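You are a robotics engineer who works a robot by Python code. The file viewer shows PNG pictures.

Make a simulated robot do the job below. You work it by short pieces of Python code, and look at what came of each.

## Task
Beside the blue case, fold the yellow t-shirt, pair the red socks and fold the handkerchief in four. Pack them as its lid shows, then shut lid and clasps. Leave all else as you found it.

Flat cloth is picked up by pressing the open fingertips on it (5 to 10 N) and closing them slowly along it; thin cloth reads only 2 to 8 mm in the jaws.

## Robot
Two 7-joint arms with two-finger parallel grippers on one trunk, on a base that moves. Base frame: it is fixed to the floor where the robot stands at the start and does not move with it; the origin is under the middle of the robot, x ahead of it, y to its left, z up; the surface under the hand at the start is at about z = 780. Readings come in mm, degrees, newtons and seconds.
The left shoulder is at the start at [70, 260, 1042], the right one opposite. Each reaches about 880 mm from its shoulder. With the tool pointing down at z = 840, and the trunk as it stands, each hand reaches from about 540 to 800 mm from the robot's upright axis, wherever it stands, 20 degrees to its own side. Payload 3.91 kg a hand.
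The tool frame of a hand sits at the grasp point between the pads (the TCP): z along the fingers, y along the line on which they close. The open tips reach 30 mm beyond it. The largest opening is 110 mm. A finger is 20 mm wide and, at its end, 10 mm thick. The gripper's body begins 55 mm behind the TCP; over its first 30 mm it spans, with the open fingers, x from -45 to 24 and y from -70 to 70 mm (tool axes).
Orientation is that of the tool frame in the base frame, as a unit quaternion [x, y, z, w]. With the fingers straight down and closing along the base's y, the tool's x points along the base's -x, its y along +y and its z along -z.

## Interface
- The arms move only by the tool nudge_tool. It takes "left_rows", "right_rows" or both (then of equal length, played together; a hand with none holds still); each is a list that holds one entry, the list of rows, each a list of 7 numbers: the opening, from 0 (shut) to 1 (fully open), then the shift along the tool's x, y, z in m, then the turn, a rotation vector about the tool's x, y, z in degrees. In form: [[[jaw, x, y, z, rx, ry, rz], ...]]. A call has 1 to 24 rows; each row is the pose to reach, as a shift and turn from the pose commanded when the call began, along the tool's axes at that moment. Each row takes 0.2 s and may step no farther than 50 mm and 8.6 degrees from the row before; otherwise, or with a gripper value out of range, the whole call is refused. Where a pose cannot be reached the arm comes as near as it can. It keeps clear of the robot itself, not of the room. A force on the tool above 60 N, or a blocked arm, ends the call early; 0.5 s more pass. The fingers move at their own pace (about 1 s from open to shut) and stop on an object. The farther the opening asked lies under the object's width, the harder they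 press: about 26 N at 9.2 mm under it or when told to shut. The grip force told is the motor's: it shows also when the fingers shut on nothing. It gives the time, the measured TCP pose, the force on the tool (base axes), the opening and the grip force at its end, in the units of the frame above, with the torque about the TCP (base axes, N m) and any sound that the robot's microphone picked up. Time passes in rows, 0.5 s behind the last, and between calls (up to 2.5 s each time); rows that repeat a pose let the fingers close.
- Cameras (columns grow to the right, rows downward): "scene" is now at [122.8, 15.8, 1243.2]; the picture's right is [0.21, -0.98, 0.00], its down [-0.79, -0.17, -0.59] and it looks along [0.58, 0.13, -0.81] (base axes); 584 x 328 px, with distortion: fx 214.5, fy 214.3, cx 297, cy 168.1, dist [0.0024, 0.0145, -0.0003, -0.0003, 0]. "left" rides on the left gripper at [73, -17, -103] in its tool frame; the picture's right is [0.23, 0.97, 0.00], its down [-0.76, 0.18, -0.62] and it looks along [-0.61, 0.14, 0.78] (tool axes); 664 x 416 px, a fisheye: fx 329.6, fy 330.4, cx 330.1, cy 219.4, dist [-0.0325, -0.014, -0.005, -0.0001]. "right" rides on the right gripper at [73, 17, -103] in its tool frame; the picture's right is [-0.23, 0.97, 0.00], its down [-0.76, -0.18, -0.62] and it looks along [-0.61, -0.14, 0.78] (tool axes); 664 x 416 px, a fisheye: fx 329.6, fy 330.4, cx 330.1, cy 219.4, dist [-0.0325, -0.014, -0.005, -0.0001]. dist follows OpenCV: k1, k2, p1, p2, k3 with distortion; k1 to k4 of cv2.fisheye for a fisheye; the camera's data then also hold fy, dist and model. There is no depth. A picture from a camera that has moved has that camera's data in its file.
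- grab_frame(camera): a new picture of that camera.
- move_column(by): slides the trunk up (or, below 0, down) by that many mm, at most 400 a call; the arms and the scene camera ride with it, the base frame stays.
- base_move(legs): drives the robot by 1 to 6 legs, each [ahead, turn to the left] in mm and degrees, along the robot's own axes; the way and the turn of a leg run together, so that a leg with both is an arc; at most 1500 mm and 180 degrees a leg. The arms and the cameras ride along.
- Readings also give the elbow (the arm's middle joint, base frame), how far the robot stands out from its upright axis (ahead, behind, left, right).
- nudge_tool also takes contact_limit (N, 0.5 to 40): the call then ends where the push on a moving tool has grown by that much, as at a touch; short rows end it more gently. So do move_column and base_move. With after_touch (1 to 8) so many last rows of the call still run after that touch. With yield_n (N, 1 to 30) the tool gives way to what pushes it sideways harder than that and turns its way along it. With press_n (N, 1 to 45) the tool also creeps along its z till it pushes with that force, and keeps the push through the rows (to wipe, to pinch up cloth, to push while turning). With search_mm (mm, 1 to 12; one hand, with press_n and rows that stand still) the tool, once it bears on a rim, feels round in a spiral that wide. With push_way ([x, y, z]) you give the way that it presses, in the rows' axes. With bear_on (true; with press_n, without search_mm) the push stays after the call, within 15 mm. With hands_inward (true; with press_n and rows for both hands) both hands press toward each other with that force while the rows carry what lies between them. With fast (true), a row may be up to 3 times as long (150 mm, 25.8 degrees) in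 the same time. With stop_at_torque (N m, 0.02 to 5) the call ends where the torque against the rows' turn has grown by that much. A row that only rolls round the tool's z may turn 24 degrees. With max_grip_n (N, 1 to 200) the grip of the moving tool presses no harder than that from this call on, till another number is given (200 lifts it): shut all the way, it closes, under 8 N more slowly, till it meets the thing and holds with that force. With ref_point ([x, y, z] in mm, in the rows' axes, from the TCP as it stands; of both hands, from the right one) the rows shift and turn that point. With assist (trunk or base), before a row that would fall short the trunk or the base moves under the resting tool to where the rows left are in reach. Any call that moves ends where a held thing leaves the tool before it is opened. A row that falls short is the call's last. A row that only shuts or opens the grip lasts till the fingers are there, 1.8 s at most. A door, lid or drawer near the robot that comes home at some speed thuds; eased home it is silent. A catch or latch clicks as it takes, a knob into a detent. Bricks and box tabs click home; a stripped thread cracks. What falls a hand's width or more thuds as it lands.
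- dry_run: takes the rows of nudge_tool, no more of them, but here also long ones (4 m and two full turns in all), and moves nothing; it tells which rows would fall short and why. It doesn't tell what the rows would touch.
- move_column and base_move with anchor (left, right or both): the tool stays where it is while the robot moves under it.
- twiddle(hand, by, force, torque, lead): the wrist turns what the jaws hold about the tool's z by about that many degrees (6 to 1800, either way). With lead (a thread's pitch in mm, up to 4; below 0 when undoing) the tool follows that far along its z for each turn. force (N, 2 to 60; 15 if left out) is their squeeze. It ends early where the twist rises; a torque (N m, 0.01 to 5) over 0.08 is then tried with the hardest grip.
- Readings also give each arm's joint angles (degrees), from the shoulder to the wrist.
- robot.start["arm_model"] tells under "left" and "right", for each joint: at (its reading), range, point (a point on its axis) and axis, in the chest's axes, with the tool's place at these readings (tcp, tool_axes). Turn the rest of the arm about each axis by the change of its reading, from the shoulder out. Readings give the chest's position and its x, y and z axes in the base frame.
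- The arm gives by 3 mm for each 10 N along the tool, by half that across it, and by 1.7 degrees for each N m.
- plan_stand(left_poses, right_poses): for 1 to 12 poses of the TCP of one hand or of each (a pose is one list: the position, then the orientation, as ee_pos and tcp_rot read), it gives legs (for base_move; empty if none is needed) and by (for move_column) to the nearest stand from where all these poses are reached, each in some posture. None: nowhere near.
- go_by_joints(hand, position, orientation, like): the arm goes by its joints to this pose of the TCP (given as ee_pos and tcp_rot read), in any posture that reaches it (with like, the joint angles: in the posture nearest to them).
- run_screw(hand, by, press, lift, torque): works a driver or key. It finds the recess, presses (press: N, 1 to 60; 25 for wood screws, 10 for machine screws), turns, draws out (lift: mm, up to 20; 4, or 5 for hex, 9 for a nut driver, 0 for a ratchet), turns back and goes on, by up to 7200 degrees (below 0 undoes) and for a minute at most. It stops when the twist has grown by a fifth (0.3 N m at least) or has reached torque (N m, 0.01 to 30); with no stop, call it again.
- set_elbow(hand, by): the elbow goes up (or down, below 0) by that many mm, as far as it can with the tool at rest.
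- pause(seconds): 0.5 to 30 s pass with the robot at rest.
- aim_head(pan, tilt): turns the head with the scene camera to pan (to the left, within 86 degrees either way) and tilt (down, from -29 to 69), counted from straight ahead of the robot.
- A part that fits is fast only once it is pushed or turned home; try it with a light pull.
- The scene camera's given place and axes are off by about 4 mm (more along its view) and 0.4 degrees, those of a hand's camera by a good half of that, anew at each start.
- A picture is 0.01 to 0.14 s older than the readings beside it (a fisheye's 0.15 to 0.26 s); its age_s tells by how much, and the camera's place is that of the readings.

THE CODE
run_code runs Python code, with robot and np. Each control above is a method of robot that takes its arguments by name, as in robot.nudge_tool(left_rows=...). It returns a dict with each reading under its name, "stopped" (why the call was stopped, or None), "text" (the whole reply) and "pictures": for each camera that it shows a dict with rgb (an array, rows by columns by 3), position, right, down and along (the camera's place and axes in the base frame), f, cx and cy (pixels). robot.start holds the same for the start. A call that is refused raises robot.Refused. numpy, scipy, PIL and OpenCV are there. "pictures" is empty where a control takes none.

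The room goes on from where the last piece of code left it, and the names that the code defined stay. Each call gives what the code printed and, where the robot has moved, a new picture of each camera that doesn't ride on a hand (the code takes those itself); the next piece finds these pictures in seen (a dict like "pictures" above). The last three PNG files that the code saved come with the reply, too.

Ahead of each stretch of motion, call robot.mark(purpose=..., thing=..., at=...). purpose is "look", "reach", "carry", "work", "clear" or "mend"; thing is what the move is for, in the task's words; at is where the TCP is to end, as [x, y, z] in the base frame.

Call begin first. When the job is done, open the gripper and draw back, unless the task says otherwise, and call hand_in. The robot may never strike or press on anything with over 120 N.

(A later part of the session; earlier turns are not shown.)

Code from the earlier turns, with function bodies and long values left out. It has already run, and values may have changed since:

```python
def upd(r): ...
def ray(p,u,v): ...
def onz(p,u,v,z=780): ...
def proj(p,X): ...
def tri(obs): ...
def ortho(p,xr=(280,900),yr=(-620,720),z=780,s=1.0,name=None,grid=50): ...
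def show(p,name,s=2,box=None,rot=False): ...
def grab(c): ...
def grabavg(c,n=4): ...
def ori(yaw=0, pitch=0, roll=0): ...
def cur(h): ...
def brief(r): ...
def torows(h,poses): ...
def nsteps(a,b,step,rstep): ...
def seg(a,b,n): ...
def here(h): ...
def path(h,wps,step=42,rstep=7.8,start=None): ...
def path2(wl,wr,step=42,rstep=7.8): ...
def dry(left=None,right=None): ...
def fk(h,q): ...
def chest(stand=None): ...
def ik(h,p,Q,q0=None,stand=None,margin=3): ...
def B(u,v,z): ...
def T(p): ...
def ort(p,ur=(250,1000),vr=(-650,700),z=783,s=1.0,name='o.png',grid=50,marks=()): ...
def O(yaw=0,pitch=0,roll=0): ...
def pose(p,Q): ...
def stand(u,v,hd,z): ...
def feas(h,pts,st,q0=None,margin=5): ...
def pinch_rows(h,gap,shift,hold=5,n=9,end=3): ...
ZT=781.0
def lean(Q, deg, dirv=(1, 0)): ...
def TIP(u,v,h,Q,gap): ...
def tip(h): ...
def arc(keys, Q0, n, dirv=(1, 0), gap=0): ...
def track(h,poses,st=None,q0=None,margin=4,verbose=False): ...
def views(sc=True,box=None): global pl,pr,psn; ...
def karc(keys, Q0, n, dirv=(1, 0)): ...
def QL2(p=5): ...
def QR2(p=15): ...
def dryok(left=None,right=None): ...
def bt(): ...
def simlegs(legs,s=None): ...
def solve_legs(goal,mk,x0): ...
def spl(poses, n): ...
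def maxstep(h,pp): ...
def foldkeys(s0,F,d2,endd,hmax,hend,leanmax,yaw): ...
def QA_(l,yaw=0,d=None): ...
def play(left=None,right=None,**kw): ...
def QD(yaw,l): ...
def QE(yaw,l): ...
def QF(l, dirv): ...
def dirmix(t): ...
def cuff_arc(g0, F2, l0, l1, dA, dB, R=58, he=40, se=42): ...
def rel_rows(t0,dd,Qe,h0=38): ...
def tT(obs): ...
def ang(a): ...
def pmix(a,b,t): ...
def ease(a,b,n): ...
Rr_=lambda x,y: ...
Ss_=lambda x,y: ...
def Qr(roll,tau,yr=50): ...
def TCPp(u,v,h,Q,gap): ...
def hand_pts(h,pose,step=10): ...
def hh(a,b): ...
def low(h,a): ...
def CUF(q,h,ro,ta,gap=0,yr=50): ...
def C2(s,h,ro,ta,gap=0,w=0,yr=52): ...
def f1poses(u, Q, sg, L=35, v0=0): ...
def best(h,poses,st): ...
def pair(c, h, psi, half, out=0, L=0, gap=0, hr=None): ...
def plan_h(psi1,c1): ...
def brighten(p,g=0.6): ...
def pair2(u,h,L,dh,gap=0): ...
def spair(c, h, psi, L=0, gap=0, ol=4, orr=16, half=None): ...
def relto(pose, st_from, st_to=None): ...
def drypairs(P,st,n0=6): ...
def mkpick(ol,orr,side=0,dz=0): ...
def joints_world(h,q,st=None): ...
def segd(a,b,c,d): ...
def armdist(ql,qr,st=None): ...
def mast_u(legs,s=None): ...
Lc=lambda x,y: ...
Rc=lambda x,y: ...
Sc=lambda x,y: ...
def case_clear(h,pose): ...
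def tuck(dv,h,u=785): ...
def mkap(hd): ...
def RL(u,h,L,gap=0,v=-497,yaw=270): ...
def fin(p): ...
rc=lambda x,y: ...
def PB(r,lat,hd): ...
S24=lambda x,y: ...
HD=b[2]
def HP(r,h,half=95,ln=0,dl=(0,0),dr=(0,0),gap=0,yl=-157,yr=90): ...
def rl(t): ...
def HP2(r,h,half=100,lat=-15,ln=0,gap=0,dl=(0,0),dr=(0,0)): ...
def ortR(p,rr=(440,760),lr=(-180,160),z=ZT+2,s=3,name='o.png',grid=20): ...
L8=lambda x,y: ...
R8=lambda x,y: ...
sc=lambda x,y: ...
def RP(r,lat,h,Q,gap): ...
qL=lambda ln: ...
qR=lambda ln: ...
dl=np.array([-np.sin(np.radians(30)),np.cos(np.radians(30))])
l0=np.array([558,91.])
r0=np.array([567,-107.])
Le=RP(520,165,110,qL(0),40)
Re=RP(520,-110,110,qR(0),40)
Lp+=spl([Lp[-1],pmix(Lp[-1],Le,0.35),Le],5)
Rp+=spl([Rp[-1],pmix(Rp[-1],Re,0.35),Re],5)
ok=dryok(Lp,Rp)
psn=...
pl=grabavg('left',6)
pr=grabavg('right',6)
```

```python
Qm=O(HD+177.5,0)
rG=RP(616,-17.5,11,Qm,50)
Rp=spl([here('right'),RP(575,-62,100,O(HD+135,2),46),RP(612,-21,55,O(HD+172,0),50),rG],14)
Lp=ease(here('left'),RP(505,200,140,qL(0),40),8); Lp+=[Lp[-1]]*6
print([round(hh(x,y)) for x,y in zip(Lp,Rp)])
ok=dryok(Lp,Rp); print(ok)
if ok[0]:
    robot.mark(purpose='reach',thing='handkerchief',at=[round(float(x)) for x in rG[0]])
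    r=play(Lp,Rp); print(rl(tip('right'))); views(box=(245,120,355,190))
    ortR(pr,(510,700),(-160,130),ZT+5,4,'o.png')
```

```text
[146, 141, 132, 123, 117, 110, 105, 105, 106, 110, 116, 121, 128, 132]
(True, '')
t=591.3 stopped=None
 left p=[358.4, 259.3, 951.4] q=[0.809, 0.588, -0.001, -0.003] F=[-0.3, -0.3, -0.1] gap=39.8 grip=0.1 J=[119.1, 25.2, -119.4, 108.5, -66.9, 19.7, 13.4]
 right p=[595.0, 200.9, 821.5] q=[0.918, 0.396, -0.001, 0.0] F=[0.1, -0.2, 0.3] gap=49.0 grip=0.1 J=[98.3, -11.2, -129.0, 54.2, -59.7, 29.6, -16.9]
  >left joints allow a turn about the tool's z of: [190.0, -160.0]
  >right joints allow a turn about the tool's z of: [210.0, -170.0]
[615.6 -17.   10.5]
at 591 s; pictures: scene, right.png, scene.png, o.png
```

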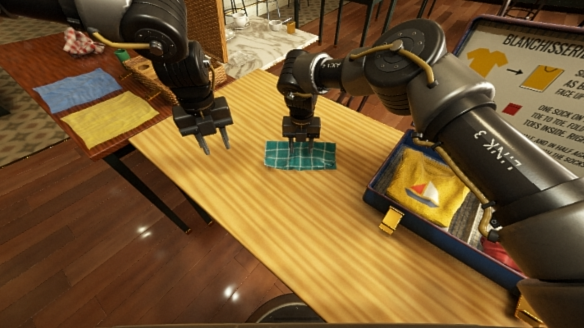

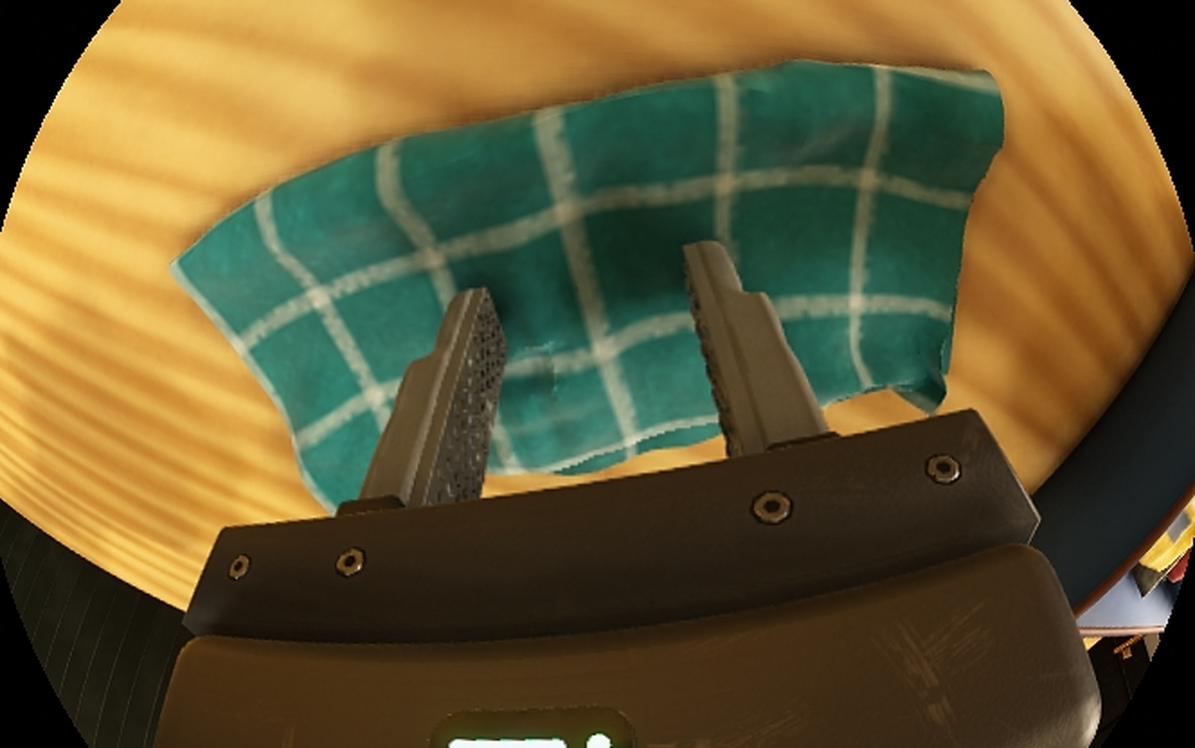

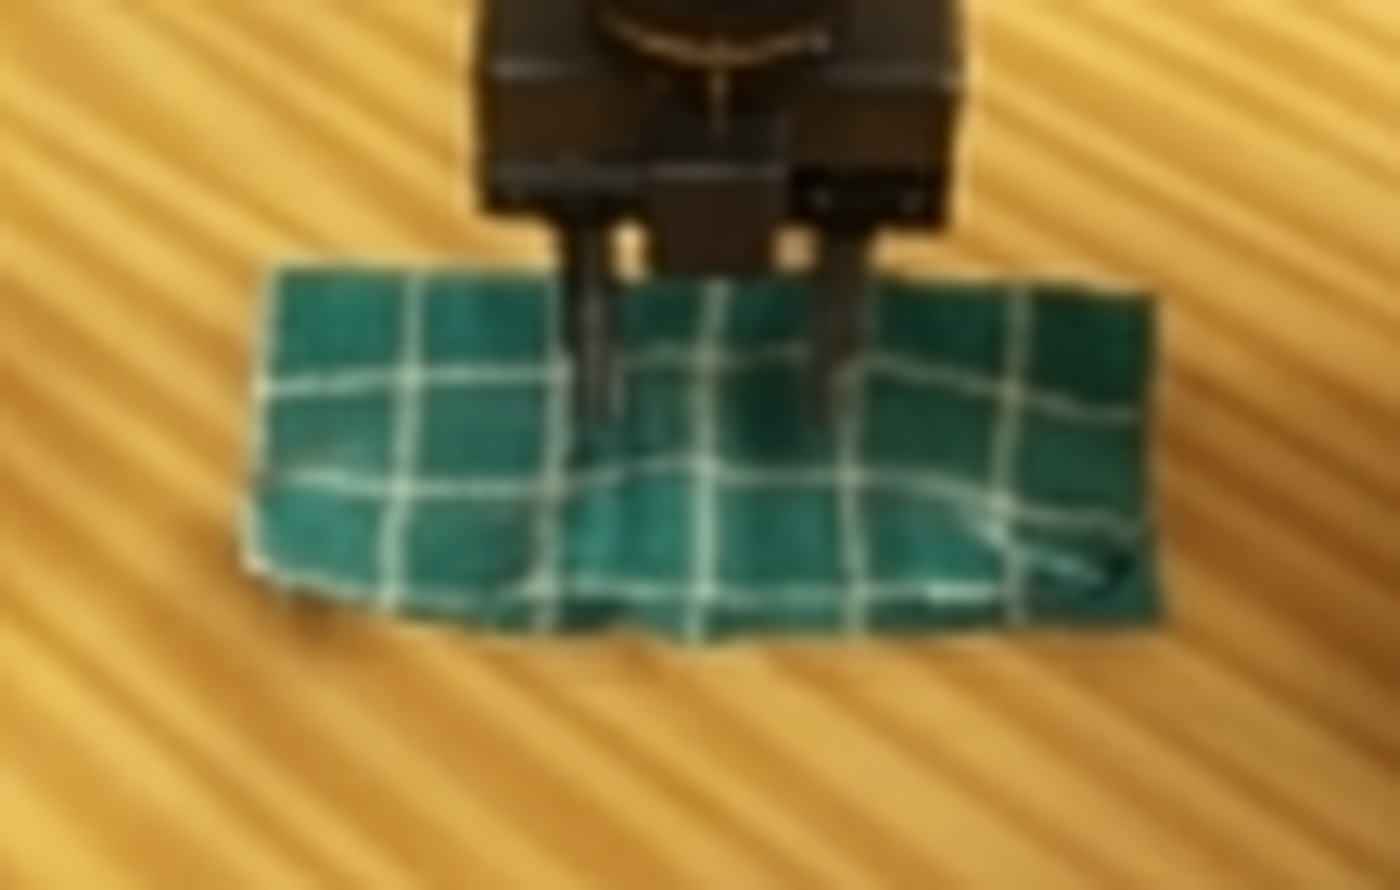

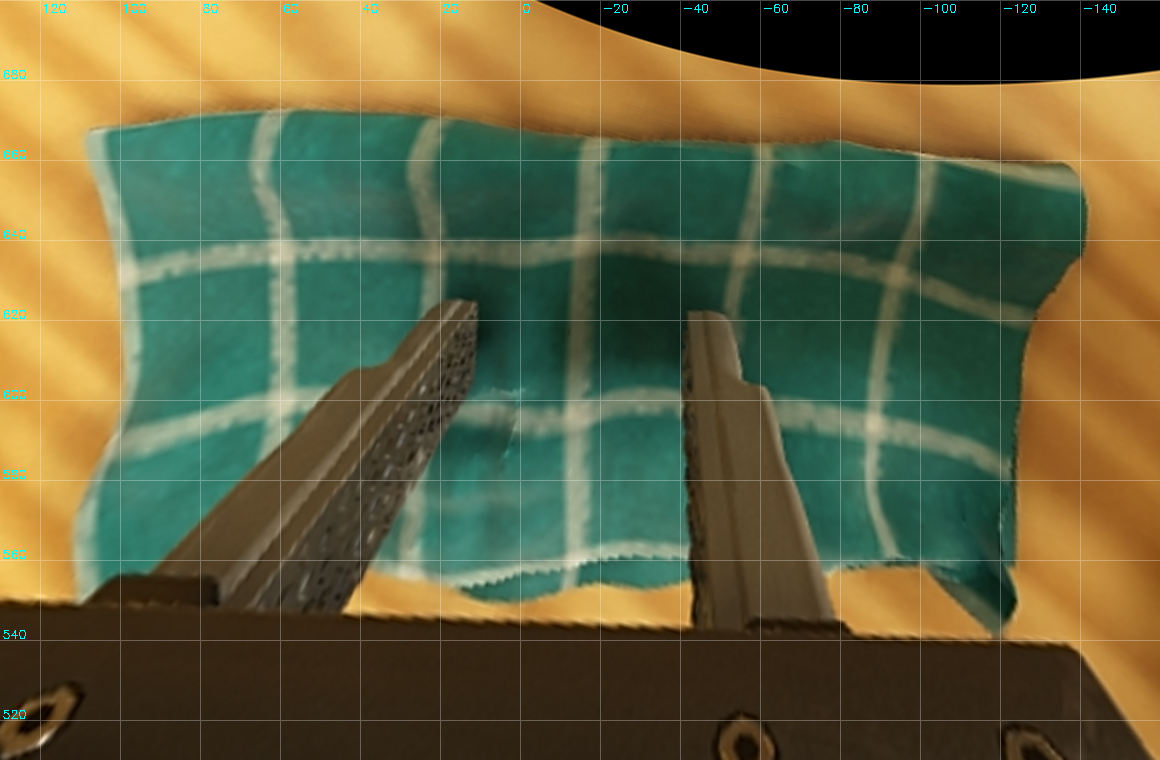

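```python
robot.mark(purpose='work',thing='handkerchief',at=[round(float(x)) for x in cur('right')[0]])
r=play(None,pinch_rows('right',50,(0,0),hold=6,n=10),press_n=9); print(rl(tip('right'))); views(box=(245,120,355,190))
```

```text
t=597.7 stopped=None
 left p=[357.7, 258.6, 952.0] q=[0.809, 0.588, -0.001, -0.003] F=[0.2, -0.1, -0.1] gap=39.8 grip=0.0 J=[119.1, 25.2, -119.4, 108.5, -66.9, 19.8, 13.4]
 right p=[595.4, 201.2, 811.6] q=[0.917, 0.398, 0.001, -0.003] F=[-1.1, -0.2, 9.0] gap=8.7 grip=25.9 J=[97.1, -11.3, -129.3, 53.5, -58.9, 28.8, -17.2]
  >right joints allow a turn about the tool's z of: [210.0, -170.0]
[616.2 -16.9   0.6]
at 598 s; pictures: scene, left.png, right.png, scene.png
```

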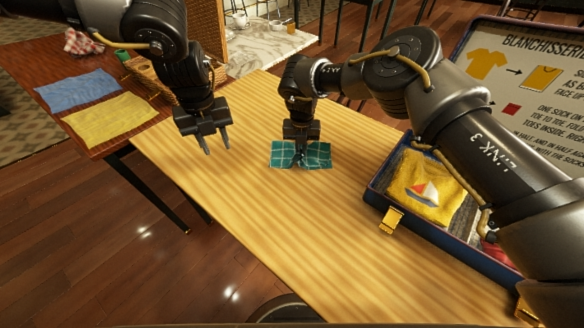

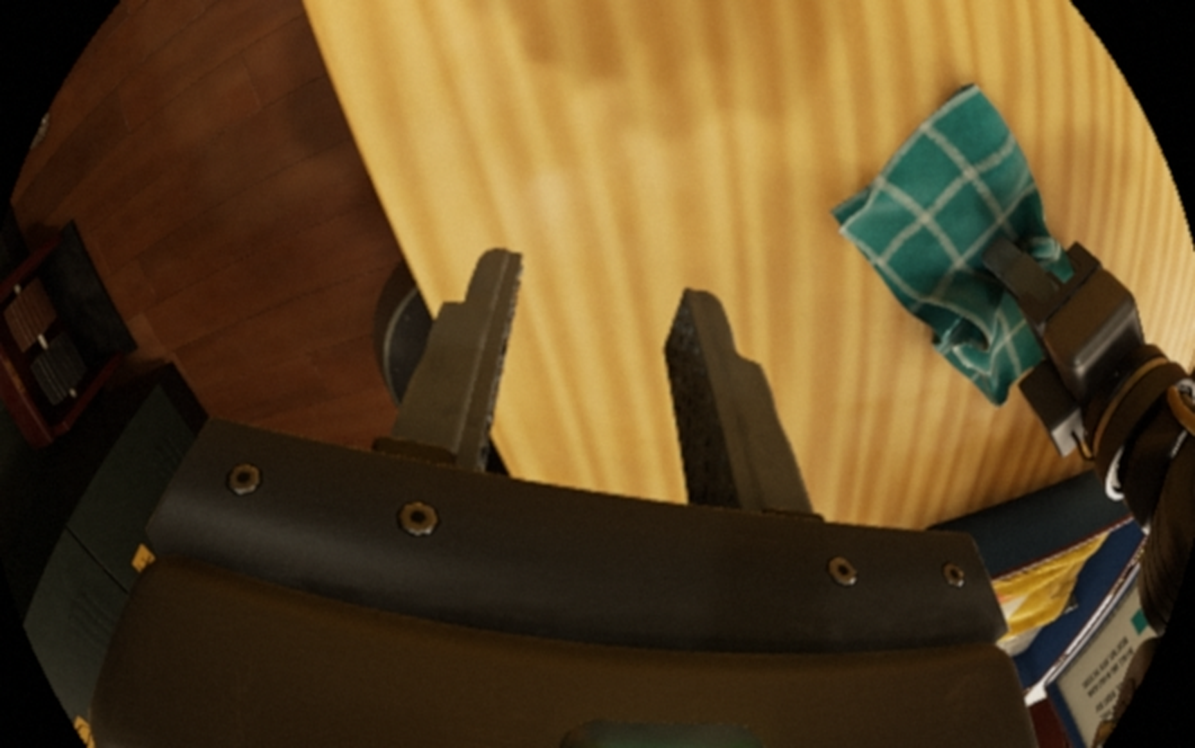

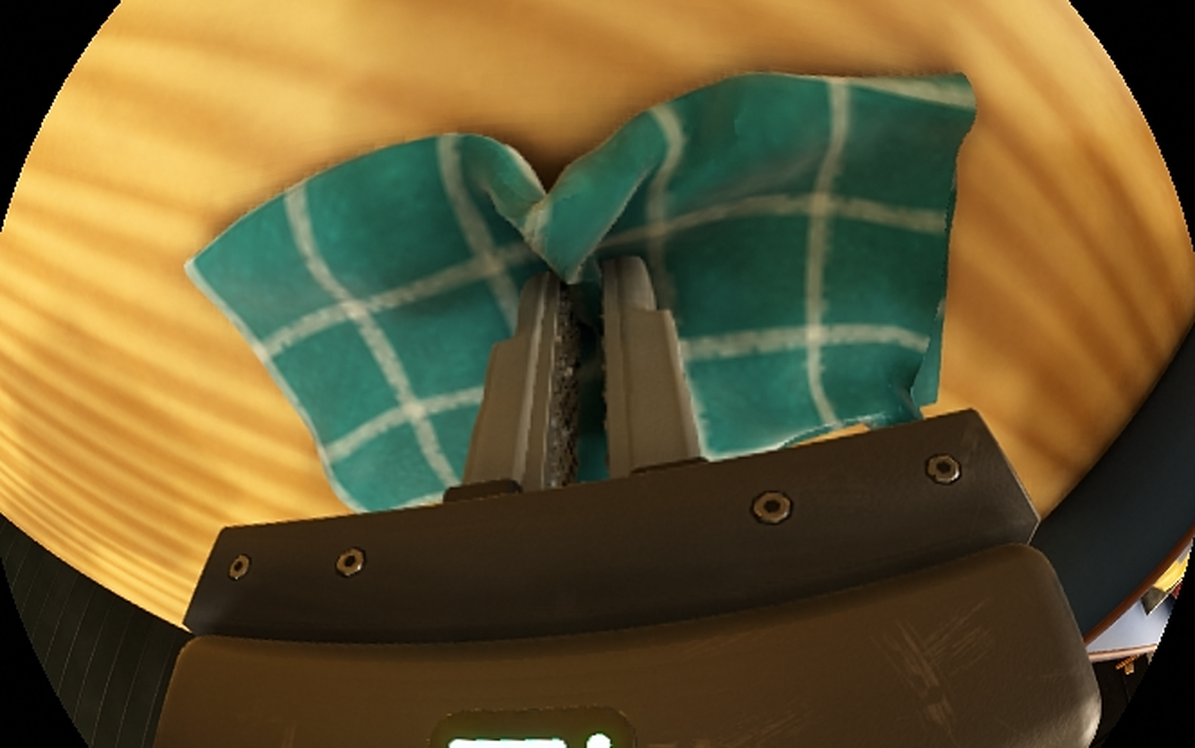

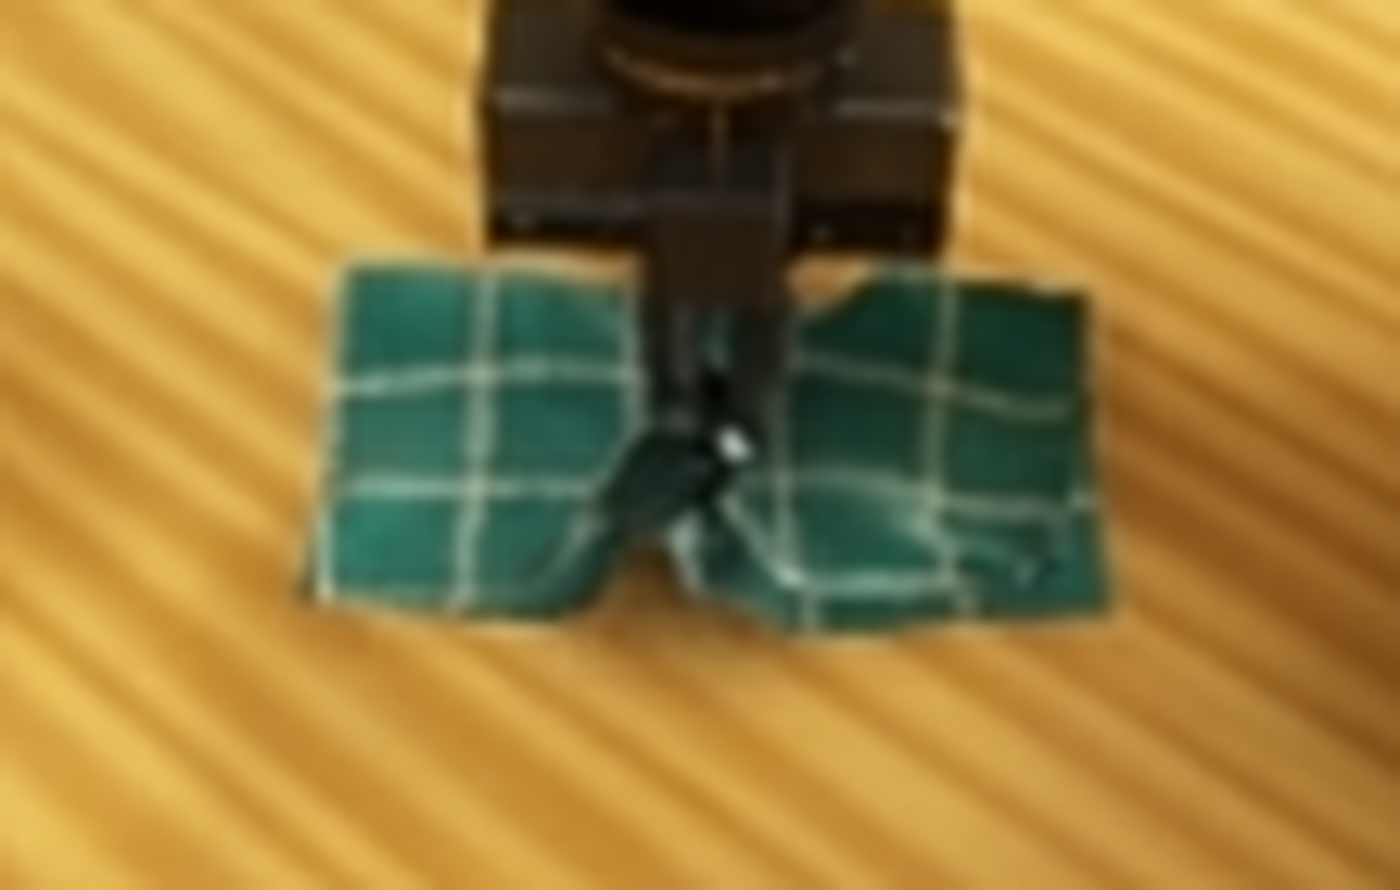

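```python
Rp=[RP(616,-17,h,Qm,0) for h in (2,5,10,18,30,45,62,80,98,115,130,142,150)]
ok=dryok(None,Rp); print(ok)
if ok[0]:
    robot.mark(purpose='work',thing='handkerchief',at=[round(float(x)) for x in Rp[-1][0]])
    r=play(None,Rp); print(rl(tip('right'))); views(box=(245,90,355,180))
```

```text
(True, '')
t=600.9 stopped=None
 left p=[358.5, 259.5, 951.4] q=[0.809, 0.588, -0.001, -0.003] F=[-0.1, -0.3, -0.2] gap=39.8 grip=0.0 J=[119.1, 25.2, -119.4, 108.4, -66.9, 19.8, 13.3]
 right p=[594.7, 201.9, 956.8] q=[0.919, 0.393, -0.001, 0.003] F=[0.1, -0.3, -0.1] gap=8.5 grip=25.6 J=[111.5, -11.4, -124.9, 54.1, -70.0, 39.7, -21.3]
  >right joints allow a turn about the tool's z of: [200.0, -170.0]
[616.  -16.2 145.8]
at 601 s; pictures: scene, left.png, right.png, scene.png
```

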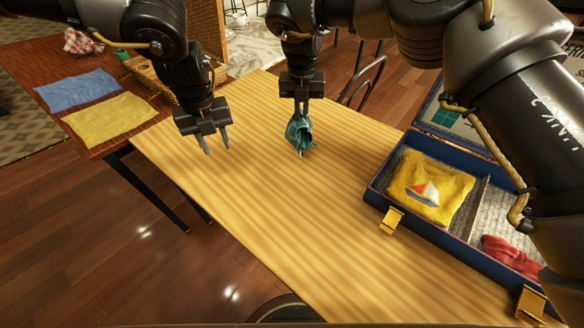

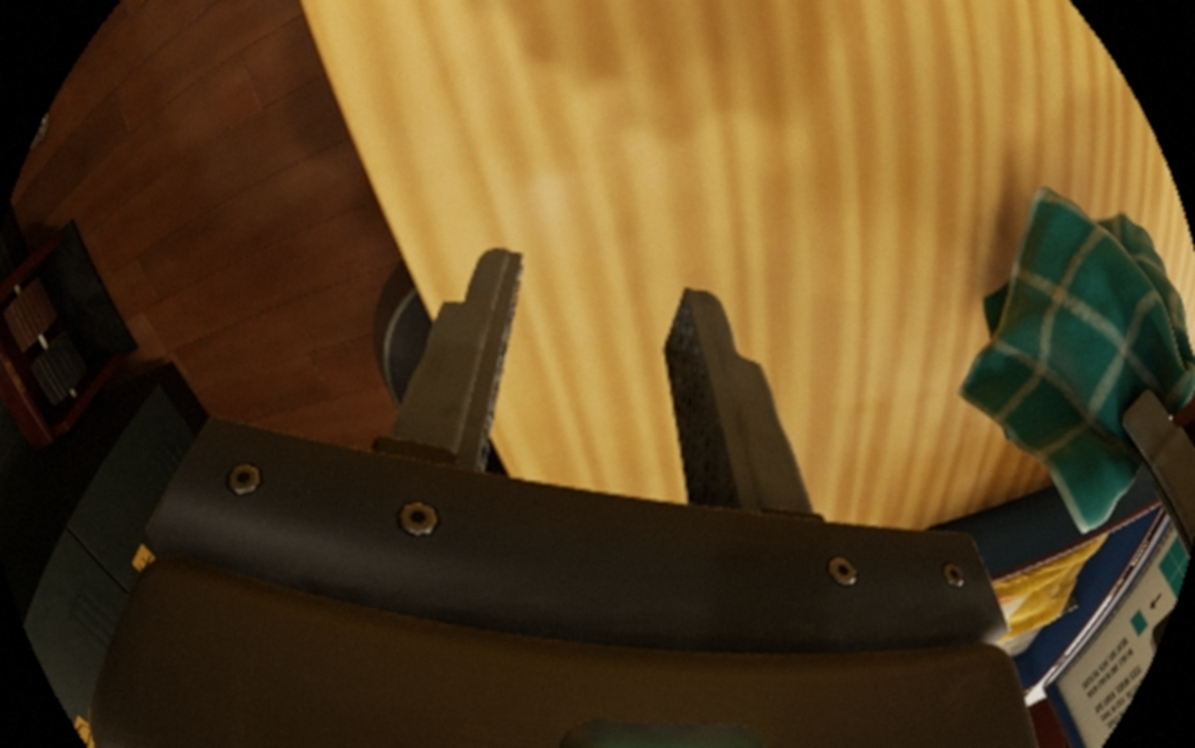

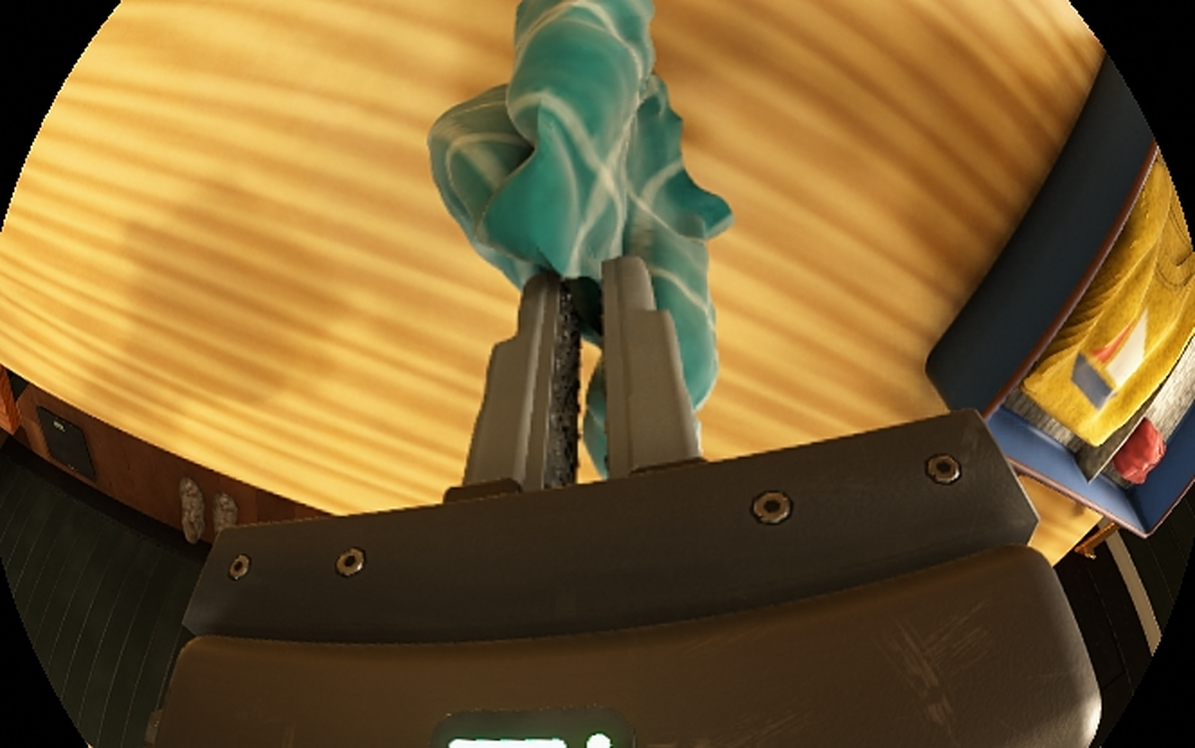

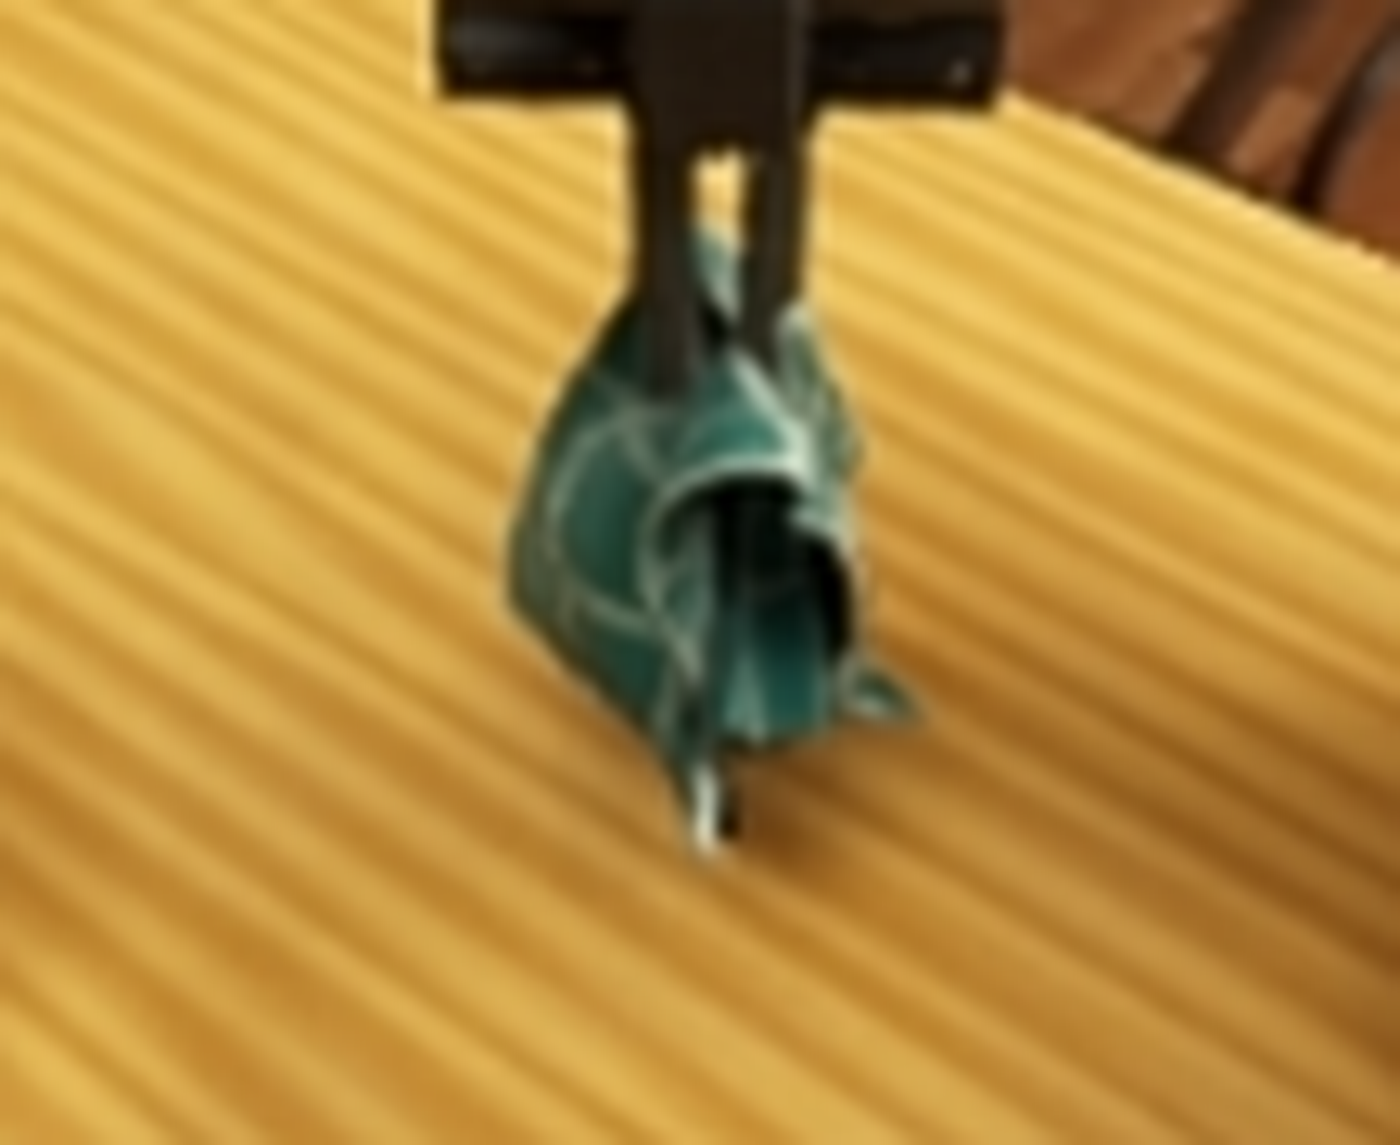

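```python
b=bt(); HB=-14; stB=(b[0],b[1],HB)
rW=RL(805,222,28); bW=relto(rW,stB)
Rp=ease(here('right'),bW,18)
print([round(hh(here('left'),y)) for y in Rp],min(min(case_clear('right',x)) for x in Rp))
ok=dryok(None,Rp); print(ok)
if ok[0]:
    robot.mark(purpose='carry',thing='handkerchief',at=[round(float(x)) for x in bW[0]])
    r=play(None,Rp)
    if not r['stopped']:
        views(box=(245,50,355,150))
```

```text
[91, 93, 96, 101, 107, 111, 112, 114, 119, 126, 134, 143, 152, 151, 150, 150, 152, 153] 221
(True, '')
t=605.4 stopped=None
 left p=[358.7, 259.2, 951.4] q=[0.809, 0.588, -0.001, -0.003] F=[-0.3, -0.6, -0.2] gap=39.8 grip=0.1 J=[119.1, 25.2, -119.4, 108.4, -66.9, 19.8, 13.3]
 right p=[670.7, 235.8, 1029.3] q=[0.224, 0.944, 0.234, 0.056] F=[-0.2, 0.0, 0.1] gap=2.2 grip=9.6 J=[121.4, 1.0, -127.2, 73.4, -48.5, 15.6, -115.6]
  >right joints allow a turn about the tool's z of: [310.0, -70.0]
at 607 s; pictures: scene, left.png, right.png, scene.png
```

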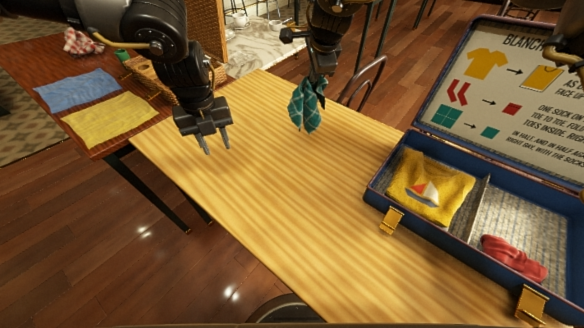

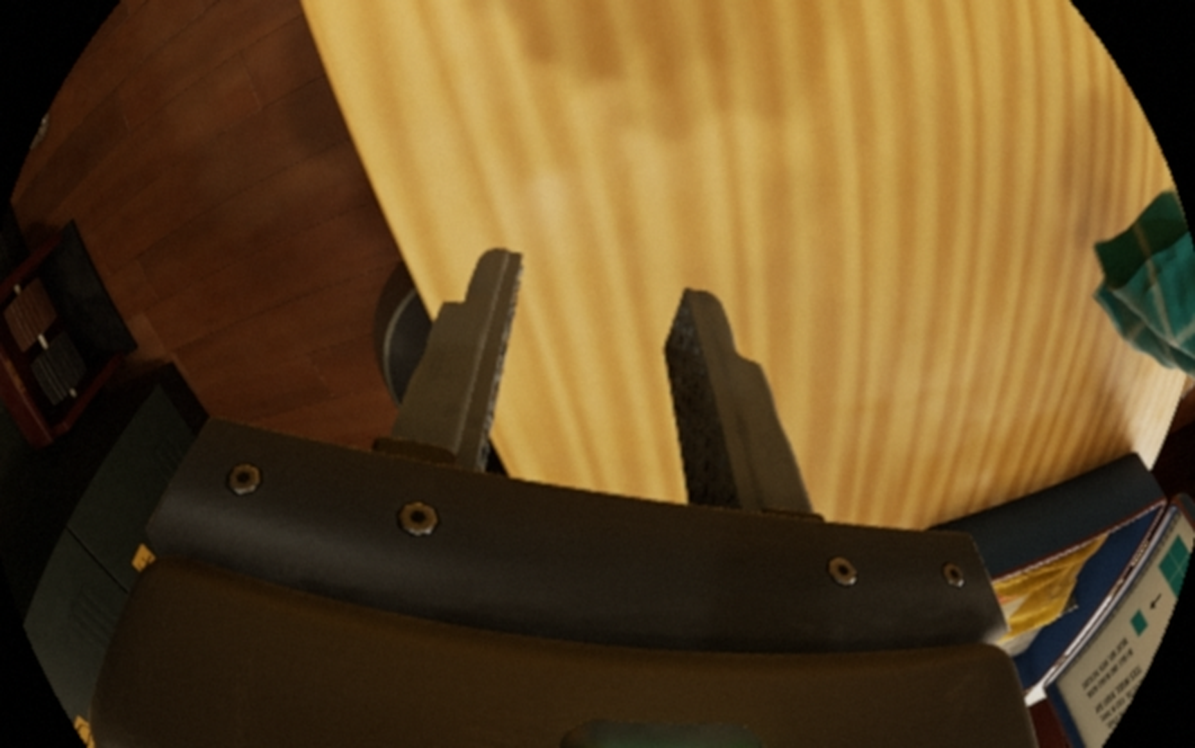

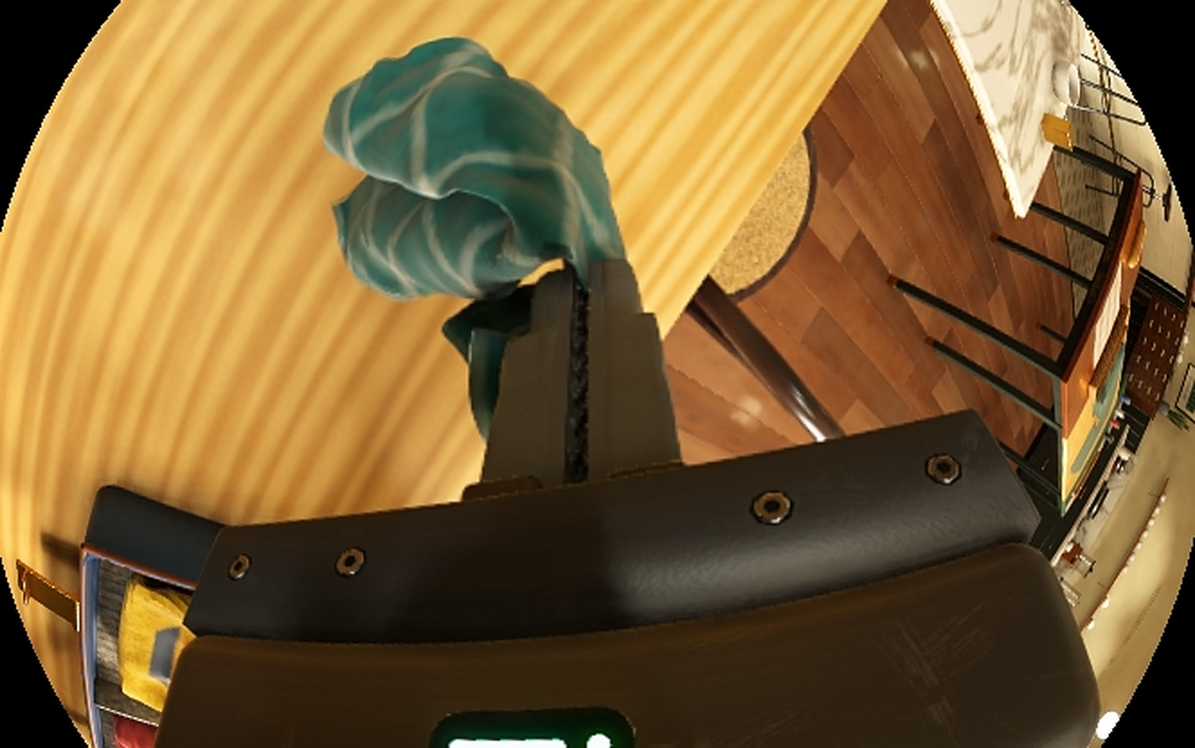

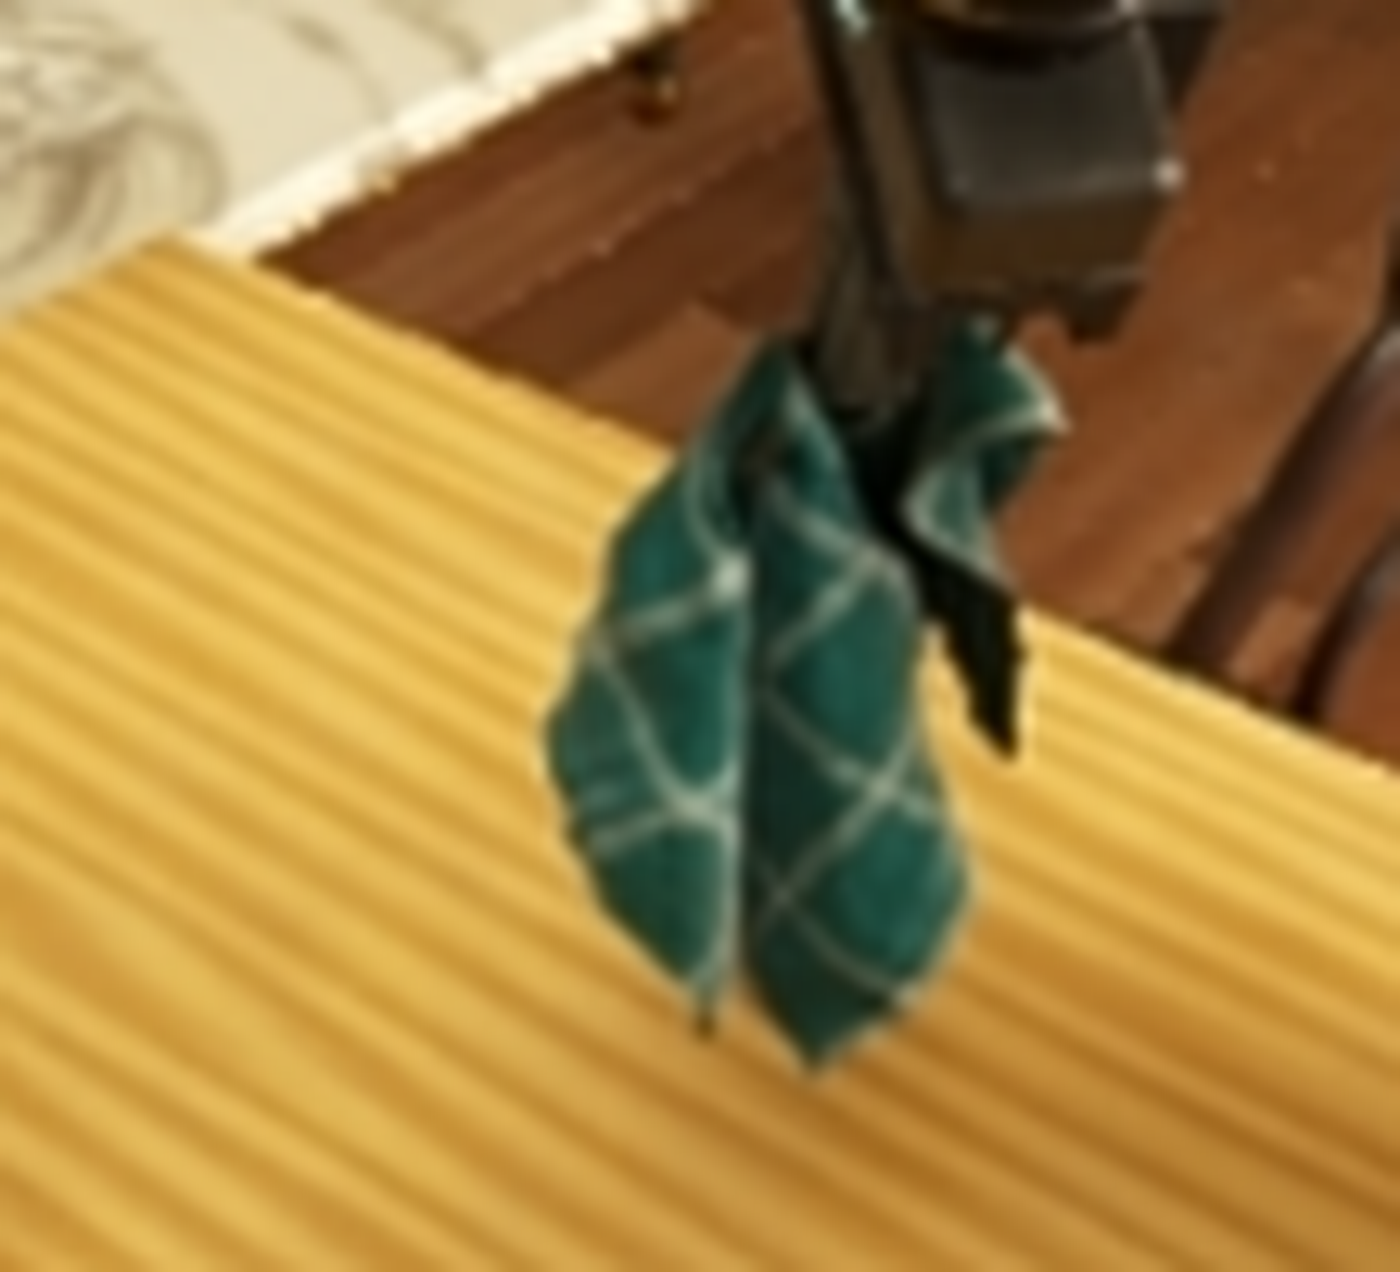

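```python
b=bt(); HD=b[2]; H2=HD-1.5
Qa=lean(O(HD+296,0),8,ang(H2+180)); Qb=lean(O(HD+298,0),8,ang(H2+200))
for r0,H2 in [(500,HD-2),(495,HD-3),(490,HD-4)]:
    way=[here('right'),TIP(*PB(585,0,H2),205,Qa,0),TIP(*PB(r0,0,H2),172,Qa,0)]
    way2=[way[-1],TIP(*PB(r0+45,0,H2),140,Qb,0),TIP(*PB(r0+105,0,H2),98,Qb,0),TIP(*PB(r0+160,0,H2),55,Qb,0),TIP(*PB(r0+205,0,H2),24,Qb,0)]
    Rp=spl(way,8)+spl(way2,14)
    ok=dryok(None,Rp); print(r0,H2,ok,min(hh(here('left'),x) for x in Rp),min(min(case_clear('right',x)) for x in Rp))
    if ok[0] and min(hh(here('left'),x) for x in Rp)>35:
        robot.mark(purpose='mend',thing='handkerchief',at=[round(float(x)) for x in Rp[-1][0]])
        play(None,Rp); views(box=(245,100,355,190)); ortR(psn,(440,760),(-180,160),ZT+4,3); break
```

```text
500 37.1 (True, '') 44.916532859538336 166
t=612.5 stopped=None
 left p=[358.3, 259.4, 951.4] q=[0.809, 0.588, -0.001, -0.003] F=[-0.1, -0.4, -0.3] gap=39.8 grip=0.1 J=[119.1, 25.2, -119.4, 108.4, -66.9, 19.8, 13.4]
 right p=[658.2, 260.5, 834.7] q=[0.115, 0.991, 0.068, 0.02] F=[0.0, -0.5, 0.0] gap=2.2 grip=8.9 J=[92.8, -18.7, -145.2, 26.2, -51.1, 44.3, -143.5]
  >right joints allow a turn about the tool's z of: [320.0, -30.0]
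at 613 s; pictures: scene, right.png, scene.png, o.png
```

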